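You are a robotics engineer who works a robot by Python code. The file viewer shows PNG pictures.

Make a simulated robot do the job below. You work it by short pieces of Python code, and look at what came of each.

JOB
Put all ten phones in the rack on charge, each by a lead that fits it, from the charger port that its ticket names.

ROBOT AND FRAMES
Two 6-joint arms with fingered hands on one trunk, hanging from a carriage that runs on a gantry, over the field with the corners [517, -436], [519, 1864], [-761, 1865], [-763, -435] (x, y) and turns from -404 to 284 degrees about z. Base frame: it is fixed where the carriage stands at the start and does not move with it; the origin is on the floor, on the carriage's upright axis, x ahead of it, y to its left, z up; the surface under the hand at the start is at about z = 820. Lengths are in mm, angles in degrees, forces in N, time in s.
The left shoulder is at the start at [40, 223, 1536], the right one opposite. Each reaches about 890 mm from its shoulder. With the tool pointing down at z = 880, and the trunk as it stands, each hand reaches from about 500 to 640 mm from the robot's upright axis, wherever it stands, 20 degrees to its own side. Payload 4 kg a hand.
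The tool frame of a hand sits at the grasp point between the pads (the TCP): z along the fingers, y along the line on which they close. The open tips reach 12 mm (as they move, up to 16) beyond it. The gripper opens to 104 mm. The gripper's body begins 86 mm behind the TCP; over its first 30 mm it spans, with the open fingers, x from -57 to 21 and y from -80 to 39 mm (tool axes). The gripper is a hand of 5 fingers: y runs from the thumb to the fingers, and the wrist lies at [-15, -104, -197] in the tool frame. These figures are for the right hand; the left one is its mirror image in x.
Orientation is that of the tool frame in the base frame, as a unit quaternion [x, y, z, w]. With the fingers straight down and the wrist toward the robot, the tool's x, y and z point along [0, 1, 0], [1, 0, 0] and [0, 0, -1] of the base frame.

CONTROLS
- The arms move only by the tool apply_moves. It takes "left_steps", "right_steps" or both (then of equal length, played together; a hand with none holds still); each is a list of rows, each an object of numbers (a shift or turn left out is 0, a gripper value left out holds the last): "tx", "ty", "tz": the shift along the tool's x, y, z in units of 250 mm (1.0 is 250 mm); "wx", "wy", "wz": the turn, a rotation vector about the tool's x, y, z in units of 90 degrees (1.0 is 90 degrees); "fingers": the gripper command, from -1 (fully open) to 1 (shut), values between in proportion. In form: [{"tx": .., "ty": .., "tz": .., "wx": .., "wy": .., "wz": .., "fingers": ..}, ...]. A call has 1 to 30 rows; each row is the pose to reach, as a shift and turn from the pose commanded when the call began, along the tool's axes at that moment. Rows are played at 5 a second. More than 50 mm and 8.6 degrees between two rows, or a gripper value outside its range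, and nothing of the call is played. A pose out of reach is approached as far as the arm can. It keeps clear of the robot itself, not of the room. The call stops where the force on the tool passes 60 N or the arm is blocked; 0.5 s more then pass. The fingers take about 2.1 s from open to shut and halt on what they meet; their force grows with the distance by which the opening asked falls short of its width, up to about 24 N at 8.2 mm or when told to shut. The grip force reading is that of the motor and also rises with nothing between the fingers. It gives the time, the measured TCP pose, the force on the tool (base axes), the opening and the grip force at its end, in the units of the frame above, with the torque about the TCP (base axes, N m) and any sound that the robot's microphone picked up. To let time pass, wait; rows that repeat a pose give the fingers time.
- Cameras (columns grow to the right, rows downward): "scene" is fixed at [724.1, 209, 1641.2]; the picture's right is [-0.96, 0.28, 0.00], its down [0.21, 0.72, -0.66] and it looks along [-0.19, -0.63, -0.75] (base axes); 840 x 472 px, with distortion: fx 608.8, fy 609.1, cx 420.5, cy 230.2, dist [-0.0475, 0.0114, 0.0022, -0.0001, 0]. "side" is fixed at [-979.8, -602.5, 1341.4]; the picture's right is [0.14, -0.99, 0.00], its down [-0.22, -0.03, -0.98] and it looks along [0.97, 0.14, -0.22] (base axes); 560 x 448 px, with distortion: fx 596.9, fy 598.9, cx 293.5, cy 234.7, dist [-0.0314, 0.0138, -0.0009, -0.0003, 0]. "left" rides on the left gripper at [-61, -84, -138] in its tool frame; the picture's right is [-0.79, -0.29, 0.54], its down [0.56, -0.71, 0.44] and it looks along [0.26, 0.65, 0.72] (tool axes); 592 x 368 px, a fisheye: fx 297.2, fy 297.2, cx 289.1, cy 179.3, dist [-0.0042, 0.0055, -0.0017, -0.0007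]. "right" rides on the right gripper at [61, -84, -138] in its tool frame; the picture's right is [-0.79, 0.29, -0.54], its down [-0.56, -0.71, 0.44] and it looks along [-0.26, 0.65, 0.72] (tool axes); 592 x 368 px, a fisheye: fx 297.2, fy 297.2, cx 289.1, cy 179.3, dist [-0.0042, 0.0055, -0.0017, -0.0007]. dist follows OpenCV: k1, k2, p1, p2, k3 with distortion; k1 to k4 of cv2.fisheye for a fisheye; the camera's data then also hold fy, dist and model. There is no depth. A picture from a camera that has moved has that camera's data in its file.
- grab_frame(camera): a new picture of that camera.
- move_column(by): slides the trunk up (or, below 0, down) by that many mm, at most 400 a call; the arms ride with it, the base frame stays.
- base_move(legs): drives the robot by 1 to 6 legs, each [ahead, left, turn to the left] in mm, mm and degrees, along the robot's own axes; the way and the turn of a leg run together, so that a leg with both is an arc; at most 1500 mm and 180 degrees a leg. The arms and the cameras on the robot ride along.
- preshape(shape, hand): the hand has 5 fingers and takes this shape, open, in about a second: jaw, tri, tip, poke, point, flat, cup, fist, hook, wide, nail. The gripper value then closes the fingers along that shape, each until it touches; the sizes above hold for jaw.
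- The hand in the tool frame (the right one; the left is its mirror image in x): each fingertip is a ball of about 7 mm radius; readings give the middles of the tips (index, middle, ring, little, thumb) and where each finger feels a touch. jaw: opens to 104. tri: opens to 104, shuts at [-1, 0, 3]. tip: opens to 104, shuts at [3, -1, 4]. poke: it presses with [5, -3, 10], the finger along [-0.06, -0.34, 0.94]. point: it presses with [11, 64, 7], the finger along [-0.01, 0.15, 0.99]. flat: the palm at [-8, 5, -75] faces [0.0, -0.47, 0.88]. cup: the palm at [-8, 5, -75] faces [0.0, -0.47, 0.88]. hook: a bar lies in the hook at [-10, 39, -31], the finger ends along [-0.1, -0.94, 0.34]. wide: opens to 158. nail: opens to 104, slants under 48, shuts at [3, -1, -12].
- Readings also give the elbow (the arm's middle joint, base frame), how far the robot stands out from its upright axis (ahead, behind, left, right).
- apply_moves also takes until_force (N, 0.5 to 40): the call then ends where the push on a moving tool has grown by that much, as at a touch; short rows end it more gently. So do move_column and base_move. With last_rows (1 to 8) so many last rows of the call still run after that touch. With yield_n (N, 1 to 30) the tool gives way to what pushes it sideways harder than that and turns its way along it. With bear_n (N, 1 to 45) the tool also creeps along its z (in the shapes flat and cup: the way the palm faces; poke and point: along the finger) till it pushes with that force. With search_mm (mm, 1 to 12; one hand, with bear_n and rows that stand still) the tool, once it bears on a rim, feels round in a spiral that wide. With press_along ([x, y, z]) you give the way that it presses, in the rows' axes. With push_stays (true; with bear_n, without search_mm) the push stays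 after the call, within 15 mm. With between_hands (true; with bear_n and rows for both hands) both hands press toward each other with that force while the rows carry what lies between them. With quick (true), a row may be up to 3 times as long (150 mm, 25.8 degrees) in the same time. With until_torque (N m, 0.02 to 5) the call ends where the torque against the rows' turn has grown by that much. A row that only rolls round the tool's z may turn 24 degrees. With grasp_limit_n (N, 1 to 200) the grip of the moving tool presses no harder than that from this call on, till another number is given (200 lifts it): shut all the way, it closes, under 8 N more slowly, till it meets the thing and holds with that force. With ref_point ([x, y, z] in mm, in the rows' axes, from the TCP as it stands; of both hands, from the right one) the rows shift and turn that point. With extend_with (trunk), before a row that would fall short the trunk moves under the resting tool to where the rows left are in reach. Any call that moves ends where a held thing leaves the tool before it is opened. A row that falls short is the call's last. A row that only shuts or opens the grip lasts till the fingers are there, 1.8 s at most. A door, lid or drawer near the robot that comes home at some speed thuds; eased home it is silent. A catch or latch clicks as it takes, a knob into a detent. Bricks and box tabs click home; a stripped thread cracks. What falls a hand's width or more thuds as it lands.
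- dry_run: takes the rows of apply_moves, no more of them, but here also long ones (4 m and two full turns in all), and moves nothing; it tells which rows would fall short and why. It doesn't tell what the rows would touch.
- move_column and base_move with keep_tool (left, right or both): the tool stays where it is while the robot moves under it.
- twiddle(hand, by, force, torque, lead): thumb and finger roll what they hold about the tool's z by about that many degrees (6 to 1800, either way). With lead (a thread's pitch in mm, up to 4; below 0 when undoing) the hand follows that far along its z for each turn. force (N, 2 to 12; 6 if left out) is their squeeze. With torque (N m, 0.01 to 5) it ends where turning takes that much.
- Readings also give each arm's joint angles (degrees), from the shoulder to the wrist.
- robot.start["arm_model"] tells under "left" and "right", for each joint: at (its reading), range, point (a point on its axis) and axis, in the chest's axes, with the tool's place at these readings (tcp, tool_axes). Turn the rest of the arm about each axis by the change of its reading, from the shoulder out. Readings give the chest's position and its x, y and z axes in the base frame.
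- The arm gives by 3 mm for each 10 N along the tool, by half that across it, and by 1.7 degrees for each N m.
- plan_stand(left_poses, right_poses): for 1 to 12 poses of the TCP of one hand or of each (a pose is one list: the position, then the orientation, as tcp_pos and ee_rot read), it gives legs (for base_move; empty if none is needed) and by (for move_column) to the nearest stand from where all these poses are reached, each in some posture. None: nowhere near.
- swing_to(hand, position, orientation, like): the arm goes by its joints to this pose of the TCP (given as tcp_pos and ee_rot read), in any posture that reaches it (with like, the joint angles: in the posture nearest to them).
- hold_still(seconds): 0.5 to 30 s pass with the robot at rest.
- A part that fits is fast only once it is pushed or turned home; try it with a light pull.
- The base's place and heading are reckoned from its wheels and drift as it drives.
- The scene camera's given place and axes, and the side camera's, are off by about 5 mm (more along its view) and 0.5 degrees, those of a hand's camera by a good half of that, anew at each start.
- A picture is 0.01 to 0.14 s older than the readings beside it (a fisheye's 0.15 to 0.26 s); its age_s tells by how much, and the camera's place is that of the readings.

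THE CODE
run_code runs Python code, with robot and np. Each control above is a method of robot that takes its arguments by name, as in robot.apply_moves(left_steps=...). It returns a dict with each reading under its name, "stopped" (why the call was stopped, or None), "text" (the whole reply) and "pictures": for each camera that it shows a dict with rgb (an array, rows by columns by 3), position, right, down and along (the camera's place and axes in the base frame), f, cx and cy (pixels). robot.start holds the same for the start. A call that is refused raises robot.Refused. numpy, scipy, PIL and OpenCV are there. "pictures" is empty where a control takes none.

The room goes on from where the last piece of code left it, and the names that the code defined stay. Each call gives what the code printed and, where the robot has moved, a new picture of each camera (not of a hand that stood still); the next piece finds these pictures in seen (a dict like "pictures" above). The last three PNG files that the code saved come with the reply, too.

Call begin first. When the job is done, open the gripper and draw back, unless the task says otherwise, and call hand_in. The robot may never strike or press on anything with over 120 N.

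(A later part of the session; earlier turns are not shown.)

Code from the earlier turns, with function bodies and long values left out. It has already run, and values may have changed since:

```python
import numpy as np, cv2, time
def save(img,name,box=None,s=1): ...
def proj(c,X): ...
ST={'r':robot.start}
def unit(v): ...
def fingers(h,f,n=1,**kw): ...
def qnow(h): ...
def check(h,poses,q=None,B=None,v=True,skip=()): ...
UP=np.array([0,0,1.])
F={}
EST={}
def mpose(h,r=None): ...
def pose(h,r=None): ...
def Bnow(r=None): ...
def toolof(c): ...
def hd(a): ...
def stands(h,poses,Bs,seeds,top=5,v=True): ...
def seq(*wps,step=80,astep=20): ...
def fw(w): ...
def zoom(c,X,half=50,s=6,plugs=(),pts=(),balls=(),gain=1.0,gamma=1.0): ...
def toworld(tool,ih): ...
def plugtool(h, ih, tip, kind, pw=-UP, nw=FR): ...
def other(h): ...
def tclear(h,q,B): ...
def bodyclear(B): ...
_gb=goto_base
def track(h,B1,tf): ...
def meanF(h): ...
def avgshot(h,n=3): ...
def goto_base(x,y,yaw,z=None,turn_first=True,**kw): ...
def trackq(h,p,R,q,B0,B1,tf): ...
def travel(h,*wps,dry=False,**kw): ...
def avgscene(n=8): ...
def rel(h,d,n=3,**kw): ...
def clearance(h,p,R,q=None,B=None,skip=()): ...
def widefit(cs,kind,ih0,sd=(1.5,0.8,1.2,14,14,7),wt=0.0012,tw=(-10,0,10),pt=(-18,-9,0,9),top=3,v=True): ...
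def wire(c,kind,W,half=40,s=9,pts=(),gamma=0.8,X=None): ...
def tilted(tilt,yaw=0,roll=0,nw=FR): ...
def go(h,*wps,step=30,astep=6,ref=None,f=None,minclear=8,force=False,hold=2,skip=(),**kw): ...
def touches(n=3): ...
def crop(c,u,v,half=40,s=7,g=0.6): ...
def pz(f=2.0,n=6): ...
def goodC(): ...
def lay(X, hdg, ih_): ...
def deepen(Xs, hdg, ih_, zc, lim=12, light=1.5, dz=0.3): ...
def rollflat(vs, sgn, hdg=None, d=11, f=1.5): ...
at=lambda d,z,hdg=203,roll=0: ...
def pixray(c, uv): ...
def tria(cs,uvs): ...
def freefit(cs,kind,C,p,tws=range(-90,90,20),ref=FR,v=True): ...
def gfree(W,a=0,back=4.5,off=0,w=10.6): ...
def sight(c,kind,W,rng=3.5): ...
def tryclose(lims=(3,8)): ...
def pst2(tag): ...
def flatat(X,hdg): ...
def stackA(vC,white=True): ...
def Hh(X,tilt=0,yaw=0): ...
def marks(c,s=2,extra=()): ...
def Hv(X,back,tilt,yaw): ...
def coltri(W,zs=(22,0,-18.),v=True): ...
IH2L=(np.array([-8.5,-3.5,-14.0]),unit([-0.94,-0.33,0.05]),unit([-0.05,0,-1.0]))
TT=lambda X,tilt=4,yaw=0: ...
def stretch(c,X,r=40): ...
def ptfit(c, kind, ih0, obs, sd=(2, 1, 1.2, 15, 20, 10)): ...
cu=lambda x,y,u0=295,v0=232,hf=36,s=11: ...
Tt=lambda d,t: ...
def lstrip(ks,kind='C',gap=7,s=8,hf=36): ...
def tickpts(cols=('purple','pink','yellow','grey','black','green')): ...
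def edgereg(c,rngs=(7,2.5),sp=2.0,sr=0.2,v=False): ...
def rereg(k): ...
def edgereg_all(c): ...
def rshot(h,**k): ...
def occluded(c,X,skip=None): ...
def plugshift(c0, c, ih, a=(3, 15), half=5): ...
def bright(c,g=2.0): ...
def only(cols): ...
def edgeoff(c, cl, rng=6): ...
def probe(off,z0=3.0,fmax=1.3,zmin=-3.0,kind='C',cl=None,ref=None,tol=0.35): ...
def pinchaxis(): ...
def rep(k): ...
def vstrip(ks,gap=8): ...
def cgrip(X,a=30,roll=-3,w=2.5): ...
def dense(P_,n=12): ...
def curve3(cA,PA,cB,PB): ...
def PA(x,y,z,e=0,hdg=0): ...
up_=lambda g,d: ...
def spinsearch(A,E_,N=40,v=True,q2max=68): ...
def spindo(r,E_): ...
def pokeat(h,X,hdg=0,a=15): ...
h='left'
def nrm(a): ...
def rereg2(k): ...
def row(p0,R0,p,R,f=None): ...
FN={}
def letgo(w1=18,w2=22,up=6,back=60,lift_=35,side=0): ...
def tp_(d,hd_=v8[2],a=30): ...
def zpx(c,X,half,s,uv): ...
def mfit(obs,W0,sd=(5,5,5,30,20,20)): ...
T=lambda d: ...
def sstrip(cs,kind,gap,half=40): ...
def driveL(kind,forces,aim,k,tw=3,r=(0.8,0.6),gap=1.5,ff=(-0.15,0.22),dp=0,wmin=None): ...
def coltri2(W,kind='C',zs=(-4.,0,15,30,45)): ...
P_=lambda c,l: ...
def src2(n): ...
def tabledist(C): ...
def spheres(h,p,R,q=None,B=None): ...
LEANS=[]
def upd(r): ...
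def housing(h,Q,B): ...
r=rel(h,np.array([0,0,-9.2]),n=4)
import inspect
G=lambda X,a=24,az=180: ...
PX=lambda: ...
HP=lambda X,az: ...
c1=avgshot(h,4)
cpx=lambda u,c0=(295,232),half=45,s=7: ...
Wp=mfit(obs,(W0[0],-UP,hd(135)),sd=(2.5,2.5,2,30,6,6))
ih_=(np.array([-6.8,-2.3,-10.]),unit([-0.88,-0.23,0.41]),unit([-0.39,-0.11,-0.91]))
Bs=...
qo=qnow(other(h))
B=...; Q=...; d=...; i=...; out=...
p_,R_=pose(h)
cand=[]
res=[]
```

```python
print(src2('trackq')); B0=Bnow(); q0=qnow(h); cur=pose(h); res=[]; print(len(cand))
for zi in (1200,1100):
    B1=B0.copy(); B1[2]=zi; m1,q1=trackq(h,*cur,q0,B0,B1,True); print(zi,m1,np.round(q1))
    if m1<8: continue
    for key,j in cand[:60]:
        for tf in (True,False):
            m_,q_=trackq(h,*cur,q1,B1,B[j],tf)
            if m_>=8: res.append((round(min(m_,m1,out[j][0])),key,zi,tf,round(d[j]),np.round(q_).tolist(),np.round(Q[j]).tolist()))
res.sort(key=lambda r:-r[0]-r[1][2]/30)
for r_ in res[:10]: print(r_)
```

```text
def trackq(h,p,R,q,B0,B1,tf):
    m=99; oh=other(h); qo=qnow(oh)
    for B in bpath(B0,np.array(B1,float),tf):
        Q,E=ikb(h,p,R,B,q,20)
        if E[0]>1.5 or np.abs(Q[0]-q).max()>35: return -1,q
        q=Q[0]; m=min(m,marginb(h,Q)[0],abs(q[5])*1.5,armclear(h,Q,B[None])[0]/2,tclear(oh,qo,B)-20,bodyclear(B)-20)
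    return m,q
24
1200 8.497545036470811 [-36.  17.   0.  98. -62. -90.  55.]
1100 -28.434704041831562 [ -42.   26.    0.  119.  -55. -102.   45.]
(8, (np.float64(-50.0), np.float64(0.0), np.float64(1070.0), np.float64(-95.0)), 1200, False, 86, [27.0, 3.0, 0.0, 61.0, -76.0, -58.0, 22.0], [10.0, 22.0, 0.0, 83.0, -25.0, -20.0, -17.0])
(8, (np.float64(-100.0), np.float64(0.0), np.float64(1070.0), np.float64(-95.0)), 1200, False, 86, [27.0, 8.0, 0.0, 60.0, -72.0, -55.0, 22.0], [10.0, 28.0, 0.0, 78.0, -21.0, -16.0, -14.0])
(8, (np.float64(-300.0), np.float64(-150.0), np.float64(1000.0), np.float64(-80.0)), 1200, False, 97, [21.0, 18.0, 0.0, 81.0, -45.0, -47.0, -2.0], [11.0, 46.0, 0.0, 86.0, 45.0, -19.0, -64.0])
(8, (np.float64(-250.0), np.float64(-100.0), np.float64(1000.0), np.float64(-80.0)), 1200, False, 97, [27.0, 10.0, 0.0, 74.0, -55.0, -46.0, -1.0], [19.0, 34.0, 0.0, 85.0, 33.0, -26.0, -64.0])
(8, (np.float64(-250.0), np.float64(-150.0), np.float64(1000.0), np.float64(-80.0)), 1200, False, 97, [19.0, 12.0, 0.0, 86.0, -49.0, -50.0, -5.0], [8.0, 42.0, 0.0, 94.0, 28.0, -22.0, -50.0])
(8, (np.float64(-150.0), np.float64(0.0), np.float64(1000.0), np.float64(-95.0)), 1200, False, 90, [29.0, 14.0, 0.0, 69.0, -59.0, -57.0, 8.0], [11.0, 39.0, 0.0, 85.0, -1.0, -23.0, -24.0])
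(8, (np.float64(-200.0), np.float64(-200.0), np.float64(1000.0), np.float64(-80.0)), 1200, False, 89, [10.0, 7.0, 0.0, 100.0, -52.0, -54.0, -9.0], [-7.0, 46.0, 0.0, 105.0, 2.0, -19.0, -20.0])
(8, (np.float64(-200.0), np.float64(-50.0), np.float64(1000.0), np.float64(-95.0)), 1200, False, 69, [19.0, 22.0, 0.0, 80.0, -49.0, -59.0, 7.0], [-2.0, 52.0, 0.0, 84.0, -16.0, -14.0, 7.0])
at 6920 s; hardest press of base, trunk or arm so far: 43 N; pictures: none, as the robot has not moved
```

```python
Bt=np.array([-150,0,1000,-95.]); B1=B0.copy(); B1[2]=1225; m1,q1=trackq(h,*cur,q0,B0,B1,True); m2,q2=trackq(h,*cur,q1,B1,Bt,False); print(m1,m2,np.round(q2))
assert min(m1,m2)>=8
upd(robot.move_column(by=float(1225-B0[2]),keep_tool=h)); r=goto_base(Bt[0],Bt[1],Bt[3],Bt[2],False,keep_tool=h); EST[h]=None
print(Bnow(),np.round(qnow(h)),r['stopped'],np.round(mpose(h)[0]-cur[0],1))
c1=rshot(h,wide=True); print(c1['n'])
for az in (160,145,138):
    g=gfree((Wp[0],-UP,hd(az)),24); o=check(h,seq(pose(h),g,step=20,astep=8),v=False); C_,r_=housing(h,o['q'],Bnow()); print(az,o,np.round((tabledist(C_)-r_).min()))
```

```text
18.719894144653594 -1 [ 32.  17.   0.  18. -95. -47.  68.]
Traceback (most recent call last):
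  File "code743", line 2, in <module>
    assert min(m1,m2)>=8
           ^^^^^^^^^^^^^
AssertionError
at 6920 s; hardest press of base, trunk or arm so far: 43 N; pictures: none, as the robot has not moved
```

```python
stg=[B0+(Bt-B0)*s for s in (0.33,0.66,1.0)]
def stagetest(stg):
    q=qnow(h); Bp=Bnow(); ms=[]
    for B_ in stg:
        (m_,q_),tf=max([(trackq(h,*pose(h),q,Bp,B_,tf),tf) for tf in (True,False)],key=lambda r:r[0][0]); ms.append((round(m_),tf,np.round(q_).tolist())); q=q_; Bp=B_
    return ms
ms=stagetest(stg); print(ms)
assert min(m_[0] for m_ in ms)>=8
for B_,m_ in zip(stg,ms): r=goto_base(B_[0],B_[1],B_[3],B_[2],m_[1],keep_tool=h); EST[h]=None
print(Bnow(),np.round(qnow(h)),r['stopped'],np.round(mpose(h)[0]-cur[0],1))
c1=rshot(h,wide=True); print(c1['n'])
for az in (160,145,138):
    g=gfree((Wp[0],-UP,hd(az)),24); o=check(h,seq(pose(h),g,step=20,astep=8),v=False); C_,r_=housing(h,o['q'],Bnow()); print(az,o,np.round((tabledist(C_)-r_).min()))
```

```text
[(31, False, [-17.0, 20.0, 0.0, 79.0, -65.0, -74.0, 52.0]), (34, False, [1.0, 22.0, 0.0, 83.0, -59.0, -67.0, 28.0]), (27, False, [29.0, 14.0, 0.0, 69.0, -59.0, -57.0, 8.0])]
[-149.43    0.37 1000.7   -94.94] [ 30.  14.   0.  68. -60. -57.   9.] None [ 0.7 -1.5  1.8]
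0
160 {'n': 4, 'bad': None, 'margin': 28, 'jump': 9, 'clear': (11.5, 'table', 10, 3), 'q': array([ 19.,  28.,   0.,  78., -34., -38.,  -3.])} 140.0
145 {'n': 6, 'bad': None, 'margin': 28, 'jump': 12, 'clear': (3.0, 'table', 10, 5), 'q': array([ 13.,  35.,   0.,  83., -13., -27., -16.])} 107.0
138 {'n': 7, 'bad': None, 'margin': 28, 'jump': 15, 'clear': (-2.0, 'table', 9, 6), 'q': array([ 11.,  39.,   0.,  85.,   1., -22., -27.])} 87.0
at 6941 s; hardest press of base, trunk or arm so far: 43 N; pictures: scene, right, side
```

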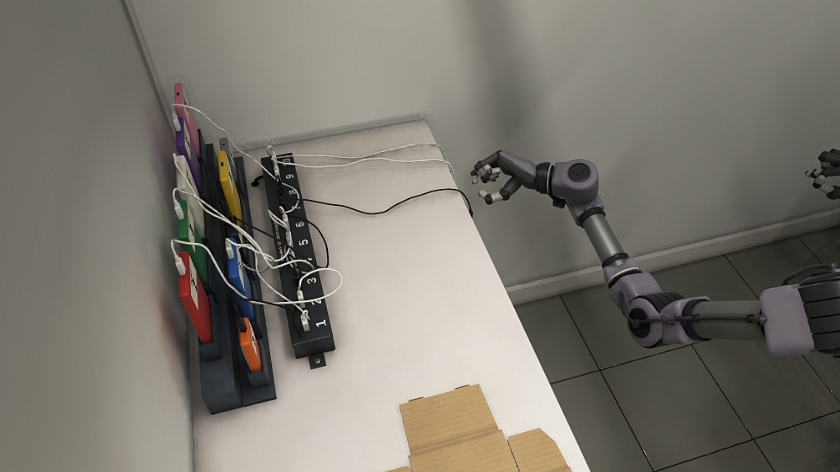

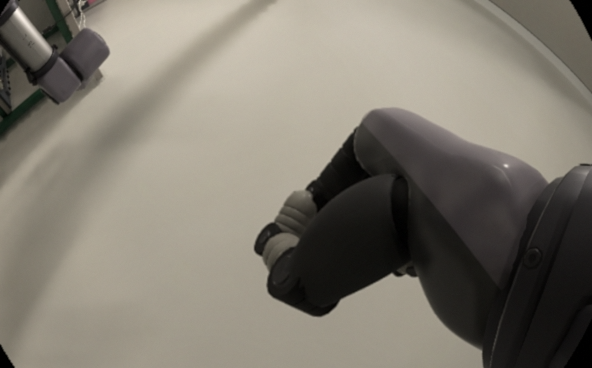

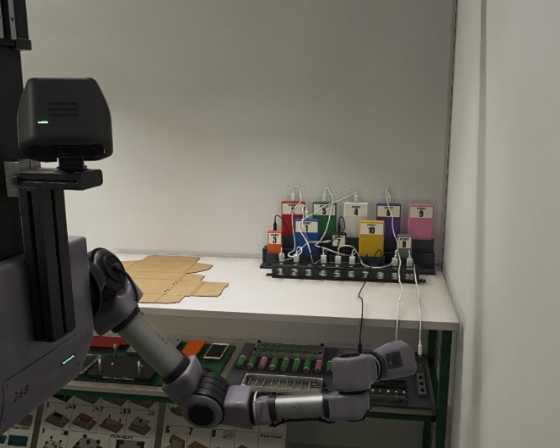

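```python
cs=[]
for az,off in ((185,22),(160,22),(138,22)):
    go(h,gfree((Wp[0],-UP,hd(az)),24,off=off+(12 if cs else 0)),gfree((Wp[0],-UP,hd(az)),24,off=off),step=8,astep=4,minclear=-3); upd(robot.hold_still(seconds=1.0)); cs.append(avgshot(h,5)); print(cs[-1]['n'],np.round(qnow(h)))
save(np.hstack([wire(k,'C',Wp,38,8,gamma=0.65) for k in cs]),'a.png')
```

```text
0 [ 32.  17.   0.  64. -58. -58.  11.]
0 [ 18.  27.   0.  83. -33. -42.  -6.]
0 [  8.  40.   0.  90.  -2. -25. -22.]
at 6953 s; hardest press of base, trunk or arm so far: 43 N; pictures: scene, left, side, a.png
```

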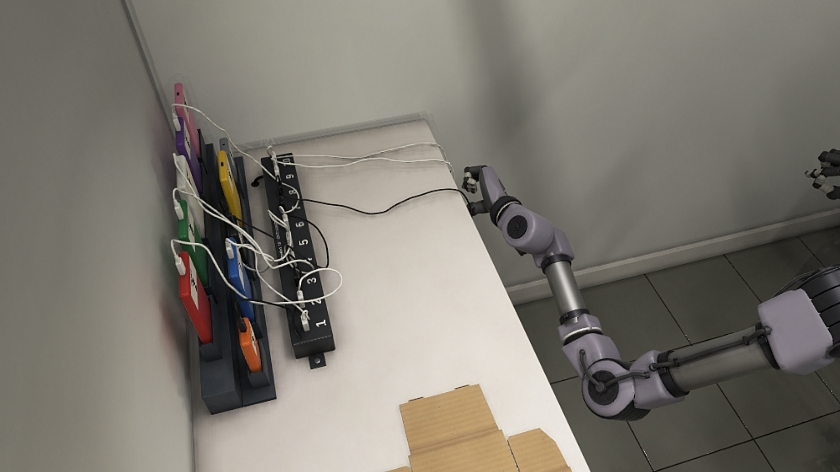

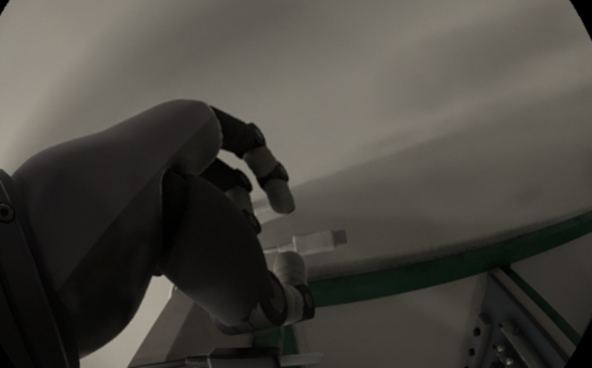

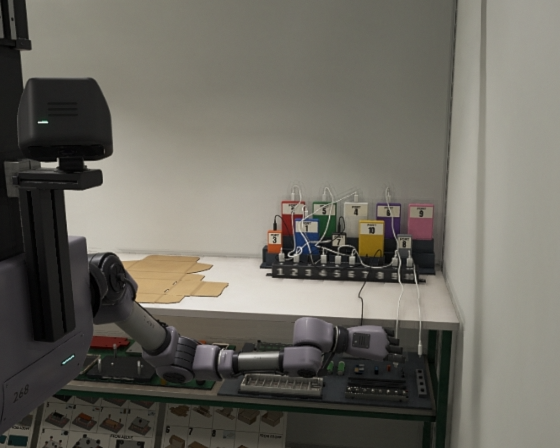

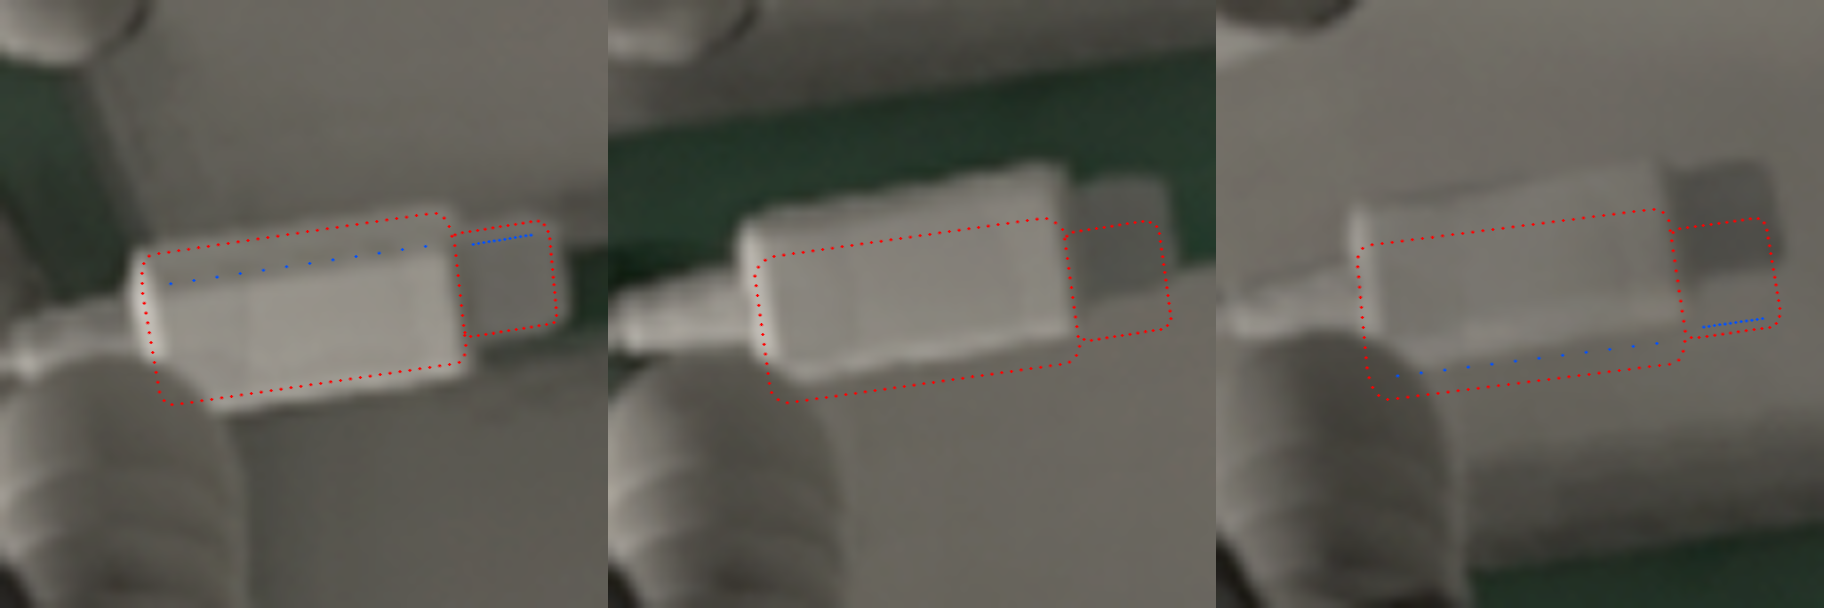

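```python
Xz=Wp[0].copy(); P_=lambda c,l:[(c,k_,zpx(c,Xz,38,8,u)) for k_,u in l]; L_,W_,T_=11.5,5.5,3.0
obs=P_(cs[0],(((-L_,W_,T_),(140,297)),((L_,W_,T_),(460,252)),((L_,-W_,T_),(475,372)),((-L_,W_,-T_),(135,255)),((L_,W_,-T_),(452,208))))
obs+=P_(cs[1],(((-L_,W_,T_),(142,243)),((L_,W_,T_),(456,190)),((L_,-W_,T_),(470,335)),((-L_,-W_,T_),(168,385)),((L_,W_,-T_),(453,163))))
obs+=P_(cs[2],(((-L_,W_,T_),(146,208)),((L_,W_,T_),(449,160)),((L_,-W_,T_),(469,300)),((L_,-W_,-T_),(470,325))))
Wq=mfit(obs,(Wp[0],-UP,hd(128)),sd=(12,12,12,30,6,6)); print(Wq,np.degrees(np.arctan2(Wq[2][1],Wq[2][0])))
uv=[sight(c,'C',Wq) for c in cs]; print(uv, tria(cs,[u_[0] for u_ in uv]))
save(np.hstack([wire(k,'C',Wq,38,8,gamma=0.65) for k in cs]),'a.png')
for az in (128,132,136):
    g=gfree((Wq[0],-UP,hd(az)),24); o=check(h,seq(pose(h),g,step=20,astep=8),v=False); C_,r_=spheres(h,*g,o['q'],Bnow()); d_=tabledist(C_)-r_; j=np.argsort(d_)[:3]; print(az,o,[(int(k),np.round(C_[k]).tolist(),r_[k],round(d_[k])) for k in j])
```

```text
[ 0.2  2.3  3.4 -1.   0.5  0.7] [-1.  -0.1  0.4 -0.7  0.4  0.  -0.3 -0.8  0.1 -1.  -1.2  0.2  0.2  0.3  1.3  1.2 -1.3  1.3 -0.1  2.3 -2.6 -0.4  0.1 -0.8  0.7  0.7  0.4 -0.4]
(array([ 389.84, -656.93,  724.59]), array([-0.  , -0.01, -1.  ]), array([-0.63,  0.78, -0.01])) 129.0237130790517
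[(array([313.04, 245.8 ]), np.float64(0.2560564310735806), array([-0.12, -0.44])), (array([312.87, 241.26]), np.float64(0.2847810463287952), array([ 0.84, -0.5 ])), (array([312.89, 242.55]), np.float64(0.1827008994546194), array([ 0.06, -0.13]))] (array([ 389.45, -656.98,  724.94]), [[0.1, -0.5], [0.4, 0.9], [-0.5, -0.5]])
128 {'n': 3, 'bad': None, 'margin': 54, 'jump': 18, 'clear': (-11.3, 'table', 3, 2), 'q': array([  8.,  45.,   0.,  88.,  28., -18., -47.])} [(3, [366.0, -457.0, 797.0], np.float64(60.0), -14), (25, [359.0, -408.0, 791.0], np.float64(55.0), -2), (2, [369.0, -514.0, 785.0], np.float64(42.0), 2)]
132 {'n': 2, 'bad': None, 'margin': 54, 'jump': 18, 'clear': (-3.5, 'table', 9, 1), 'q': array([  9.,  42.,   0.,  87.,  16., -20., -38.])} [(3, [352.0, -459.0, 797.0], np.float64(60.0), 0), (2, [359.0, -516.0, 785.0], np.float64(42.0), 12), (25, [344.0, -411.0, 788.0], np.float64(55.0), 13)]
136 {'n': 2, 'bad': None, 'margin': 54, 'jump': 8, 'clear': (0.1, 'table', 9, 1), 'q': array([ 10.,  40.,   0.,  86.,   5., -22., -29.])} [(3, [339.0, -462.0, 797.0], np.float64(60.0), 13), (16, [382.0, -644.0, 789.0], np.float64(10.0), 20), (2, [349.0, -518.0, 785.0], np.float64(42.0), 21)]
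at 6953 s; hardest press of base, trunk or arm so far: 43 N; pictures: a.png
```

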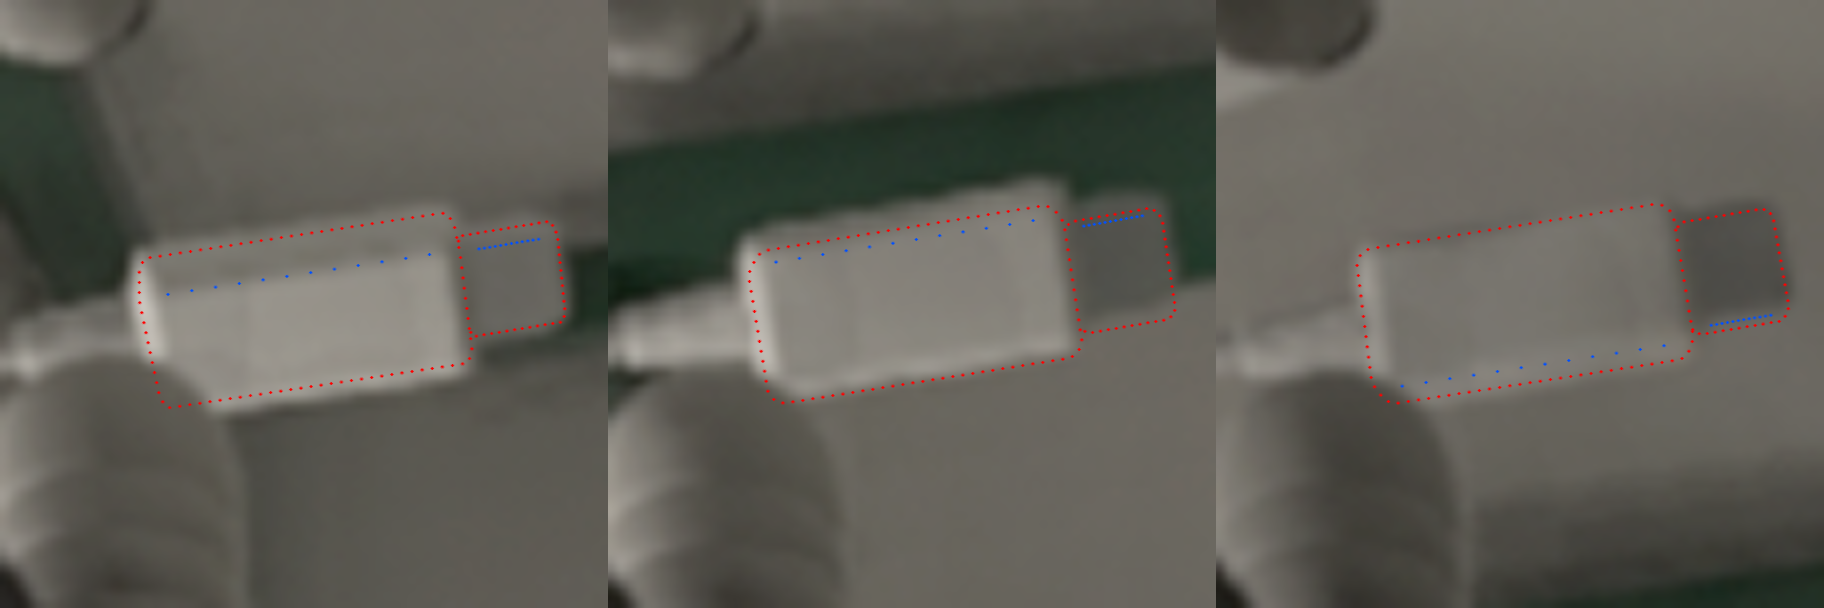

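```python
Wq=(np.array([389.5,-657,724.8]),Wq[1],Wq[2]); Wg=(Wq[0],-UP,hd(134)); g=gfree(Wg,20,off=-1.5)
o=check(h,seq(pose(h),g,step=20,astep=8),v=False); C_,r_=spheres(h,*g,o['q'],Bnow()); d_=tabledist(C_)-r_; j=np.argsort(d_)[:3]; print(o,[(int(k),np.round(C_[k]).tolist(),r_[k],round(d_[k])) for k in j])
goal=g[1].T@(Wq[0]-g[0]); print(goal)
go(h,gfree(Wg,20,off=18),step=5,astep=2,minclear=-6); upd(robot.hold_still(seconds=0.8)); c2=avgshot(h,4); u_,s_,x_=sight(c2,'C',Wq); print(u_,s_,x_)
d_=pixray(c2,u_); X2=c2['position']+d_*((Wq[0]-c2['position'])@d_); tl=toolof(c2); dd=tl[1].T@(X2-tl[0])-goal; print(X2,dd)
rel(h,tl[1]@dd,n=8); upd(robot.hold_still(seconds=1.5)); c3=avgshot(h,4); tl3=toolof(c3); W3=(X2,Wq[1],Wq[2]); u_,s_,x_=sight(c3,'C',W3); print('now',tl3[1].T@(X2-tl3[0]),u_,x_,proj(c3,tl3[0]+tl3[1]@goal),ST['r'].get(h+'_touch'),LEANS[-1:])
save(np.hstack([wire(k,'C',W3,42,9,gamma=0.65) for k in (c2,c3)]),'a.png')
```

```text
{'n': 2, 'bad': None, 'margin': 54, 'jump': 10, 'clear': (-2.3, 'table', 9, 1), 'q': array([  9.,  39.,   0.,  84.,   2., -15., -29.])} [(3, [343.0, -459.0, 784.0], np.float64(60.0), 10), (2, [352.0, -516.0, 776.0], np.float64(42.0), 21), (16, [380.0, -642.0, 788.0], np.float64(10.0), 22)]
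[ -7.77  -2.03 -12.51]
[308.74 244.36] 0.17139035592765584 [ 0.65 -0.76]
[ 388.87 -657.17  725.55] [ 0.58 -1.16 19.31]
now [ -7.35   0.16 -12.58] [289.83 230.32] [-0.8   0.47] [290.63 232.  ] None []
at 6960 s; hardest press of base, trunk or arm so far: 43 N; pictures: scene, left, side, a.png
```

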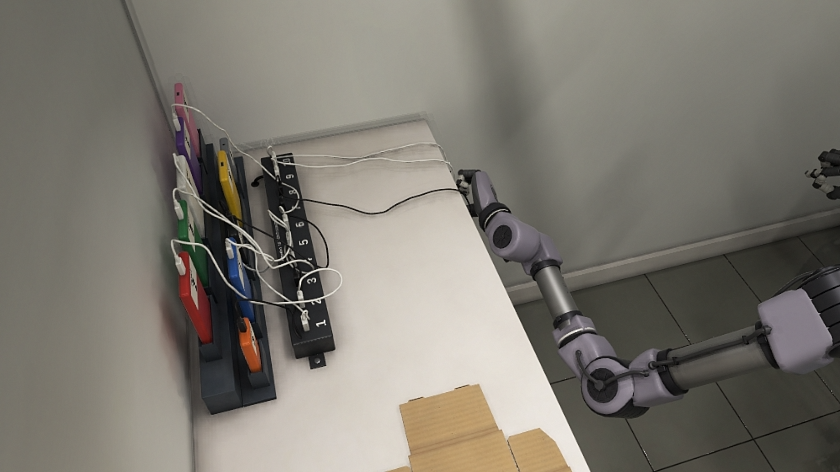

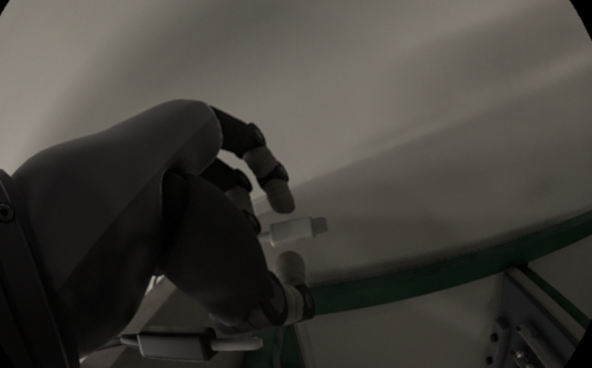

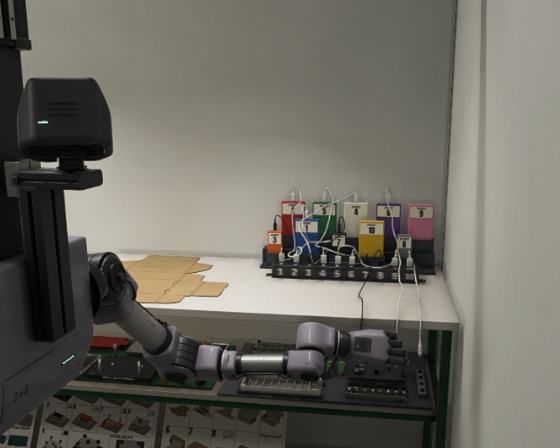

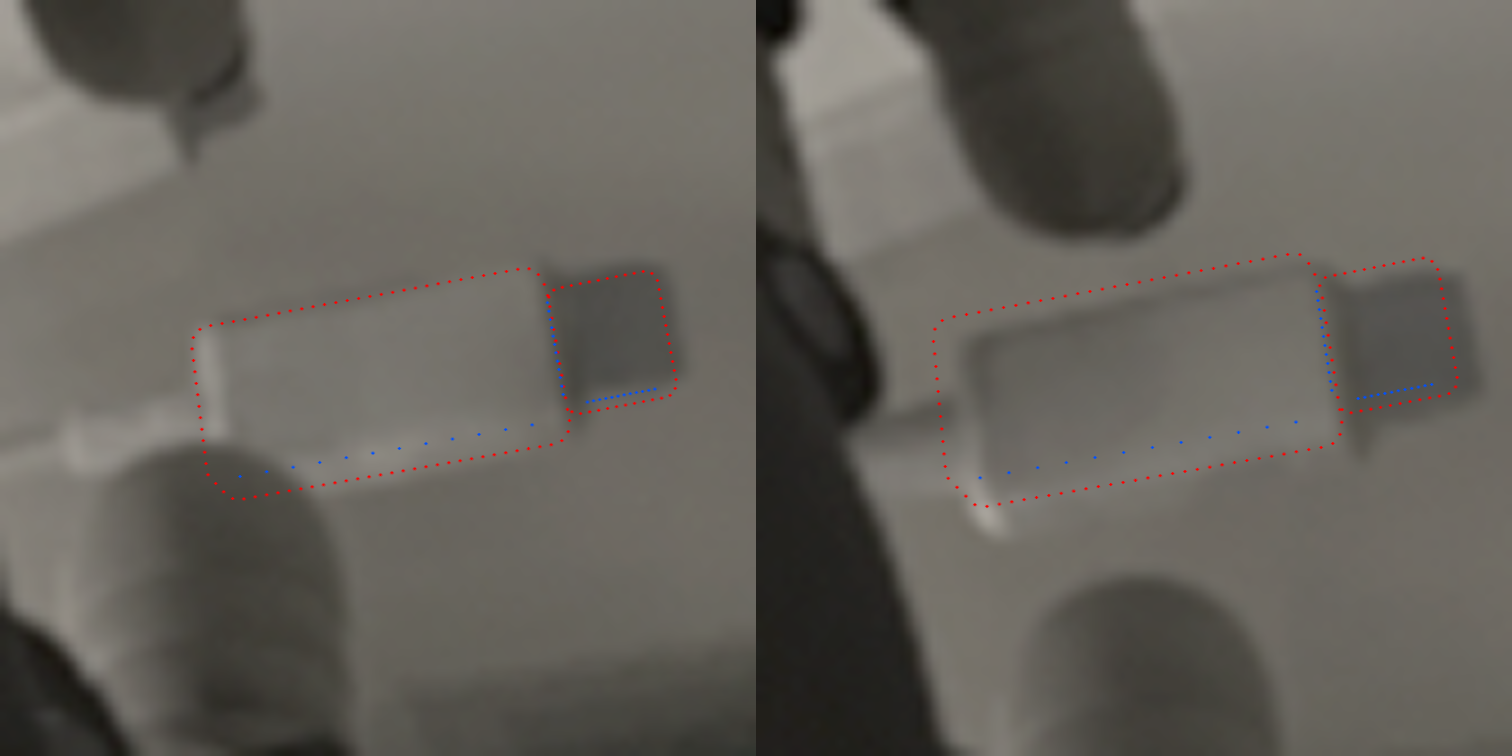

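```python
rel(h,pose(h)[1]@np.array([0,0.8,0]),n=2); upd(robot.hold_still(seconds=0.8))
c4,t=tryclose(lims=(2.5,3)); save(np.hstack([crop(k,295,232,42,9,0.6) for k in (c3,c4)]),'a.png')
```

```text
[ -5.2   3.2 -10.8] [ -0.7  -9.2 -12.2] 4.8 [[-7.2, 8.0, -11.1], [0.2, -12.5, -13.1]]
at 6967 s; hardest press of base, trunk or arm so far: 43 N; pictures: scene, left, side, a.png
```

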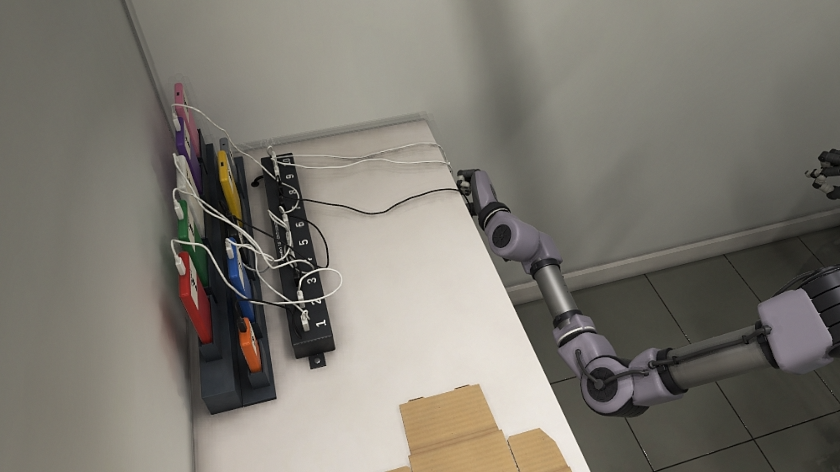

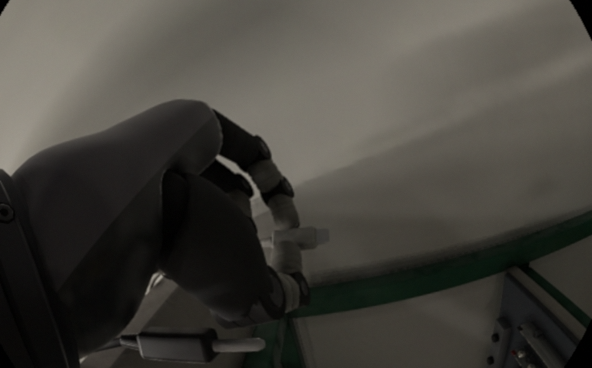

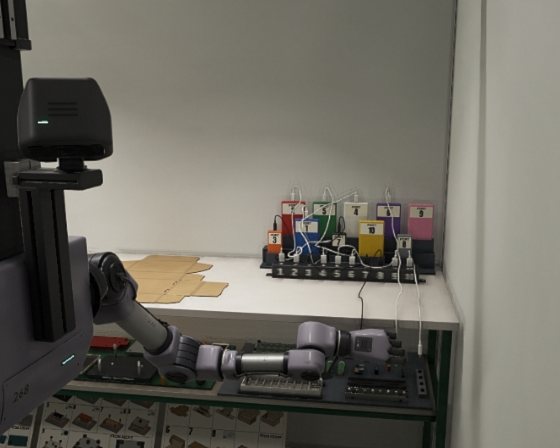

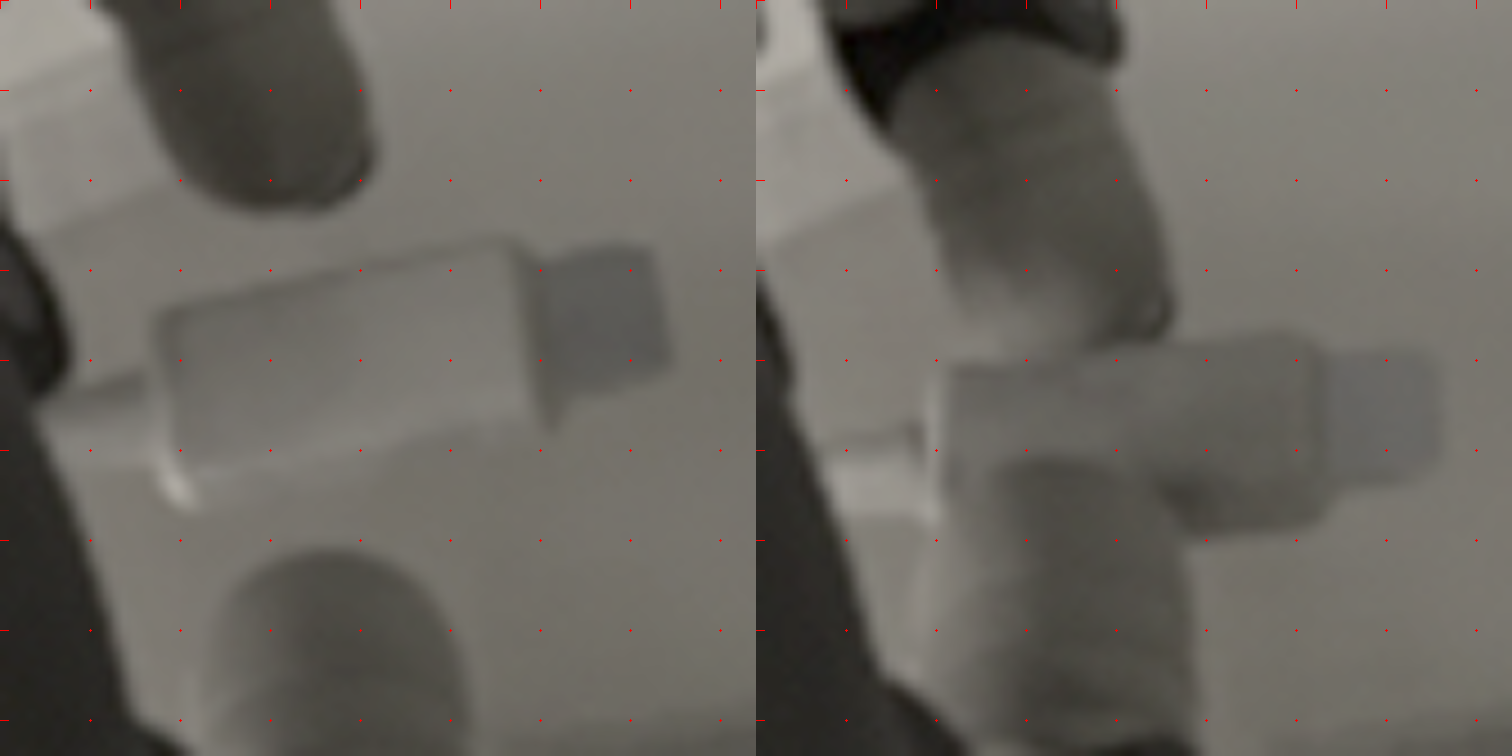

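```python
c5,t=tryclose(lims=(6,9)); upd(robot.hold_still(seconds=3)); c6=avgshot(h,5); print(*touches())
ia=widefit([c6],'C',IH2L,sd=(2,1,1.5,12,9,7),pt=(-12,0,12),tw=(-15,0,15)); print(ia)
save(np.hstack([crop(c5,295,232,40,7,0.6),crop(c6,295,232,40,7,0.6),wire(c6,'C',toworld(toolof(c6),ia),40,7,gamma=0.6)]),'a.png')
```

```text
[ -4.6   2.7 -10.8] [ -1.   -7.6 -11.5] 4.5 [[-6.8, 7.7, -12.5], [0.2, -11.2, -13.0]]
[ -5.    2.8 -11.8] [ -1.   -8.2 -12.3] 4.7 [[-6.8, 7.7, -12.5], [0.2, -11.2, -13.0]]
 wide [(0.121, [-0.2, -1.1, -2.7, 6.7, 11.4, -3.5]), (0.121, [0.2, -1.4, -1.0, -9.4, 15.2, -1.1]), (0.056, [-3.0, 1.2, 0.9, 11.7, -9.7, 9.0])]
(array([ -7.56,  -4.71, -10.24]), array([-0.9 , -0.37,  0.25]), array([-0.19, -0.18, -0.97]))
at 6977 s; hardest press of base, trunk or arm so far: 43 N; pictures: scene, side, a.png
```

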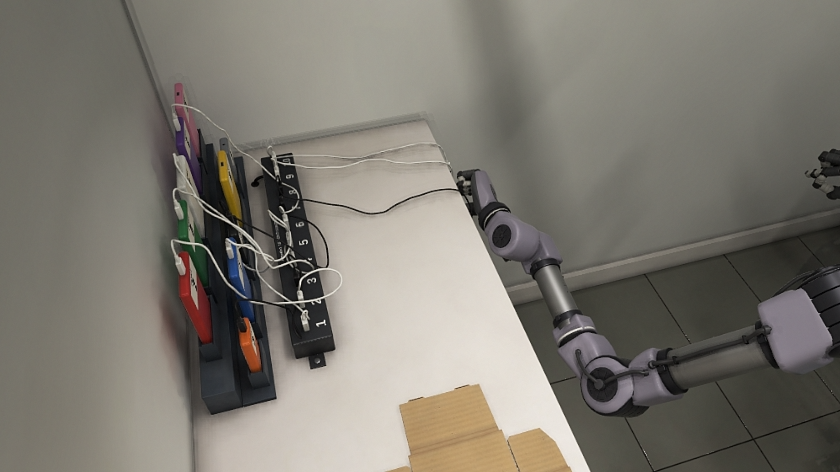

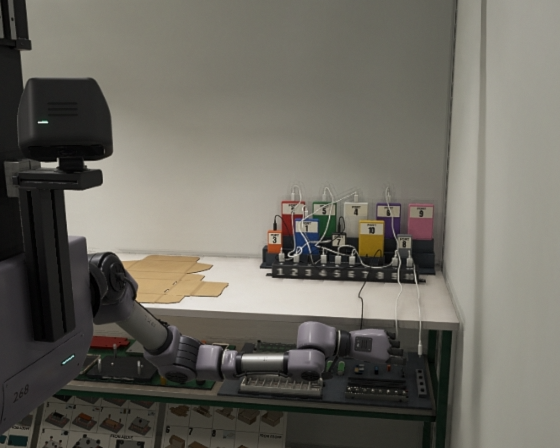

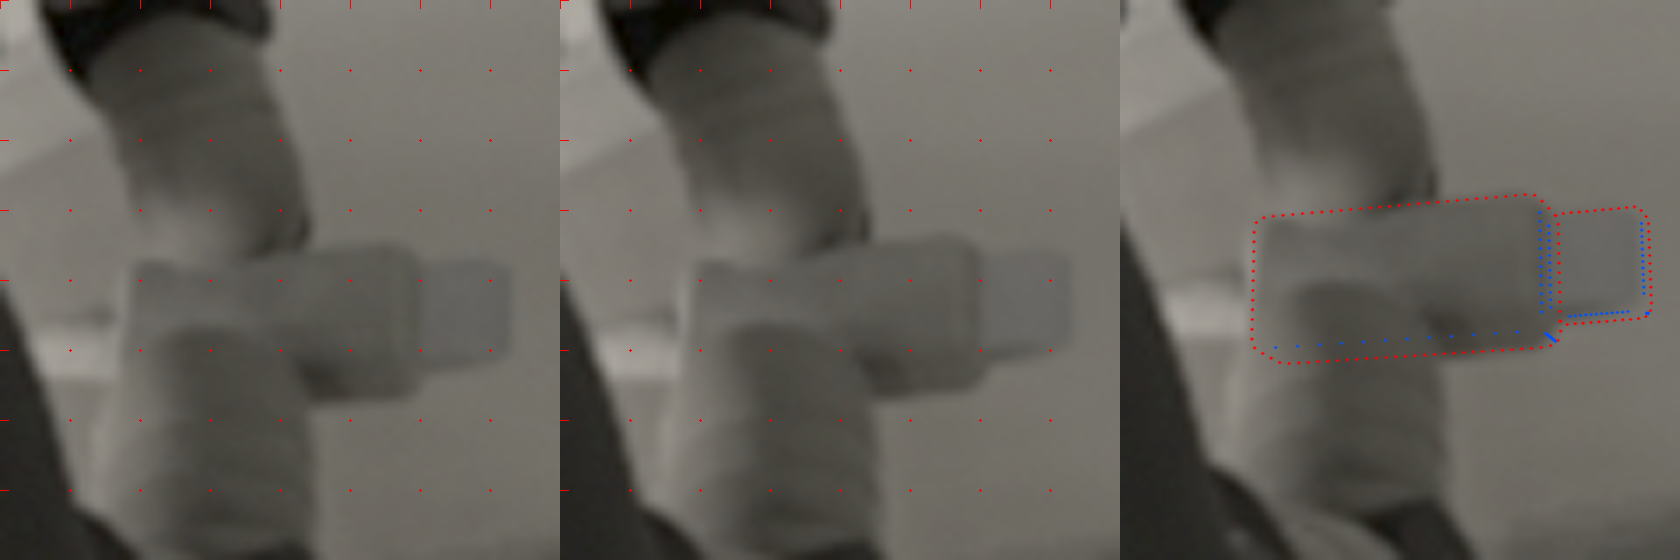

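```python
ih=ia; sock=F['s_pink']['X']; pw,nw=tilted(4); T=lambda d,kind='C':plugtool(h,ih,sock+np.array(d,float),kind,pw,nw); TT=lambda X,tilt=4,yaw=0:plugtool(h,ih,np.array(X,float),'C',*tilted(tilt,yaw))
p_,R_=pose(h); go(h,(p_+[-20,0,8],R_),TT((352,-660,730),5,-25),TT((345,-660,745),8,-10),step=8,astep=4,minclear=-6)
Bt=np.array([0,-220,1340,-130.]); B0=Bnow(); stg=[B0+(Bt-B0)*s for s in (0.33,0.66,1.0)]; ms=stagetest(stg); print(ms)
assert min(m_[0] for m_ in ms)>=8
for B_,m_ in zip(stg,ms): r=goto_base(B_[0],B_[1],B_[3],B_[2],m_[1],keep_tool=h); EST[h]=None
print(Bnow(),np.round(qnow(h)),*touches(2))
ws=[TT((345,-660,830),15,-15),TT((400,-660,930),10,-10),TT((540,-655,1040),5,0),T([-220,70,70])]
st=travel(h,*ws,dry=True); print([clearance(h,*g)[:3] for g in ws+[T([-70,10,70]),T([-12,0,40]),T([0,0,0]),T([0,0,-8])]])
```

```text
[(30, True, [-1.0, 26.0, 0.0, 87.0, -59.0, -66.0, 32.0]), (28, True, [-21.0, 24.0, 0.0, 85.0, -65.0, -76.0, 55.0]), (28, True, [-28.0, 14.0, 0.0, 68.0, -72.0, -82.0, 79.0])]
[  -0.28 -218.79 1339.4  -130.13] [-28.  14.   0.  69. -72. -82.  79.] [-2.3  1.9 -6.2] [ -1.1  -7.7 -11.5] 3.5 [[-5.4, 6.3, -11.2], [-0.8, -11.2, -12.4]]
  stand [   0.  -70. 1340. -110.] poses 10 score 28 [-27  76  85 -16 -76  57]
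[(69.8, 'table', 10), (83.3, 'wally', 6), (85.0, 'wally', 6), (73.7, 'wally', 6), (13.7, 'wally', 6), (3.7, 'wally', 6), (3.7, 'wally', 6), (3.7, 'pink', 10)]
at 7003 s; hardest press of base, trunk or arm so far: 43 N; pictures: scene, right, left, side
```

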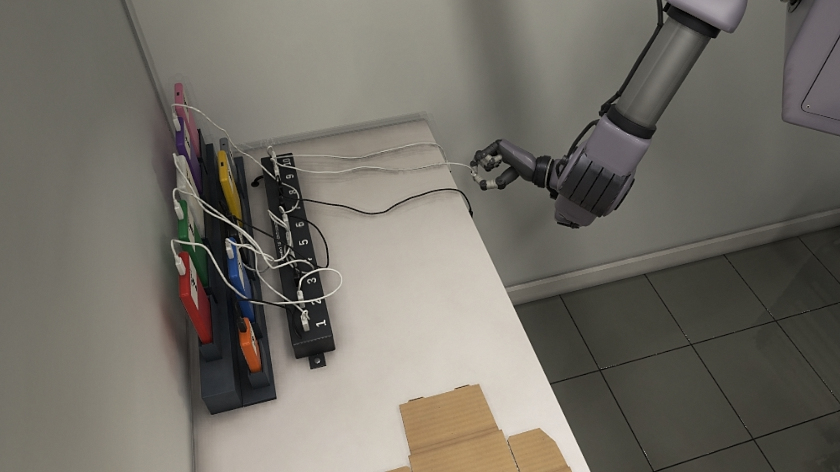

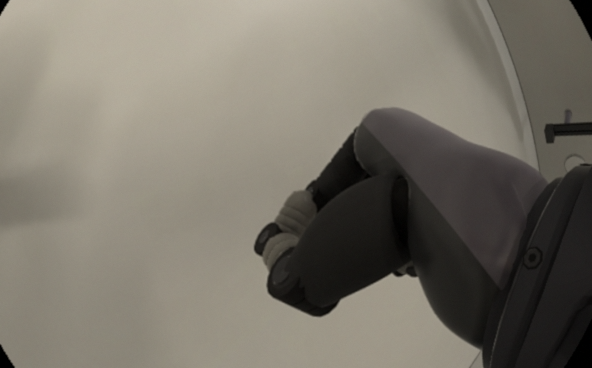

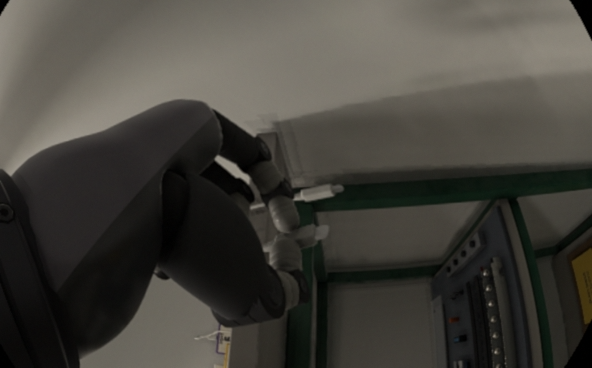

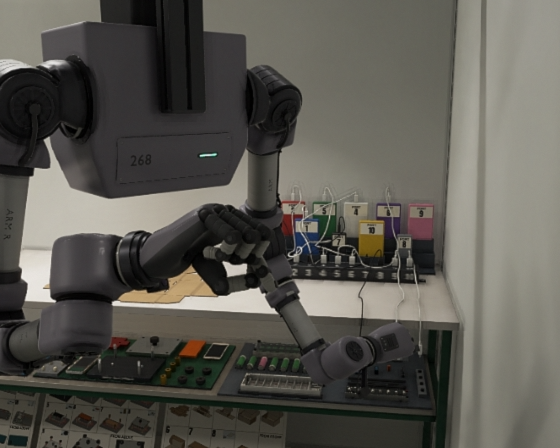

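```python
c7=avgshot(h,6); print(*touches(),meanF(h)); s1=avgscene(); m=np.mean(c7['tips'],0)
save(np.hstack([crop(c6,295,232,40,7,0.6),crop(c7,295,232,40,7,0.6),zoom(s1,m+[20,0,20],35,8)]),'a.png')
```

```text
[-1.9  2.3 -5.9] [ -0.9  -8.3 -11. ] 3.5 [[-5.4, 6.3, -11.2], [-0.8, -11.2, -12.4]] [ 0.51 -0.18 -0.21]
at 7005 s; hardest press of base, trunk or arm so far: 43 N; pictures: scene, side, a.png
```

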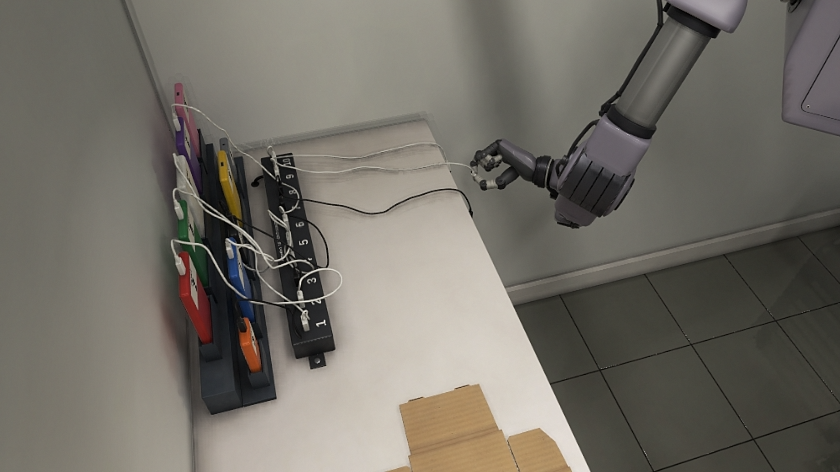

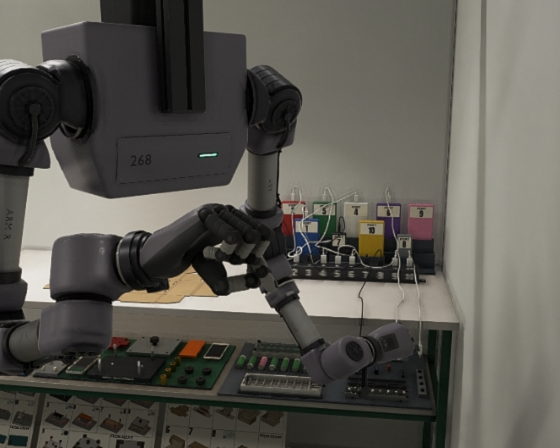

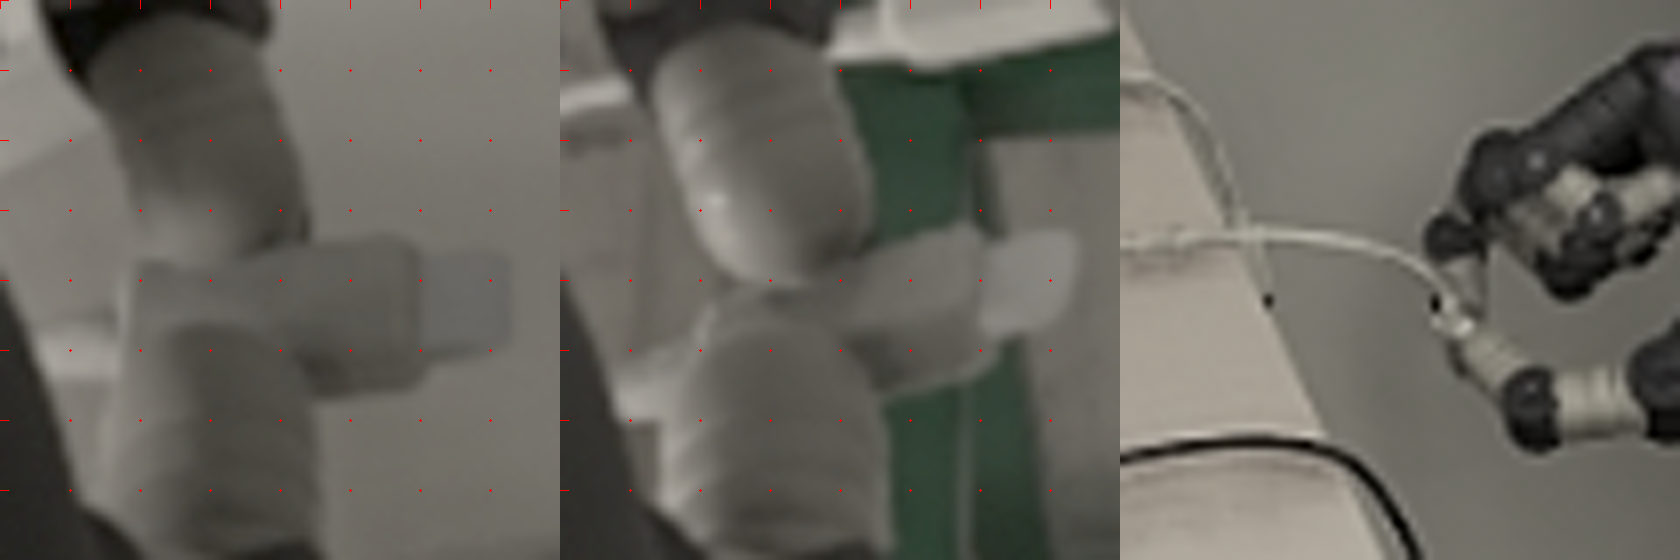

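```python
fingers(h,1.0,2,grasp_limit_n=5)
go(h,TT((372,-659,735),5,-10),step=6,astep=4,minclear=-6)
def restage(Bt):
    B0=Bnow(); stg=[B0+(np.array(Bt,float)-B0)*s for s in (0.33,0.66,1.0)]; ms=stagetest(stg); print([m_[:2] for m_ in ms],ms[-1][2])
    assert min(m_[0] for m_ in ms)>=8
    for B_,m_ in zip(stg,ms): r=goto_base(B_[0],B_[1],B_[3],B_[2],m_[1],keep_tool=h); EST[h]=None
    print(Bnow(),np.round(qnow(h)))
LOW=np.array([-150,0,1000,-95.]); restage(LOW)
go(h,gfree((Wq[0]+[-6,0,0],-UP,hd(150)),20,off=0),gfree((Wq[0],-UP,hd(138)),20,off=0),step=5,astep=3,minclear=-6); c8=avgshot(h,3)
upd(robot.apply_moves(left_steps=[{'fingers':fw(w_)} for w_ in (10,12,14,17,20,24,24)])); EST[h]=None; upd(robot.hold_still(seconds=2.5)); c9=avgshot(h,4); print(*touches(1))
save(np.hstack([crop(k,295,232,45,9,0.6) for k in (c8,c9)]),'a.png')
```

```text
[(26, True), (26, True), (35, False)] [27.0, 20.0, 0.0, 70.0, -62.0, -51.0, 16.0]
[-149.53    0.17 1003.5   -94.97] [ 27.  20.   0.  69. -62. -50.  17.]
None None 23.3 [[-8.0, 18.0, -12.0], [-0.2, -19.4, -13.3]]
at 7039 s; hardest press of base, trunk or arm so far: 43 N; pictures: scene, right, left, side, a.png
```

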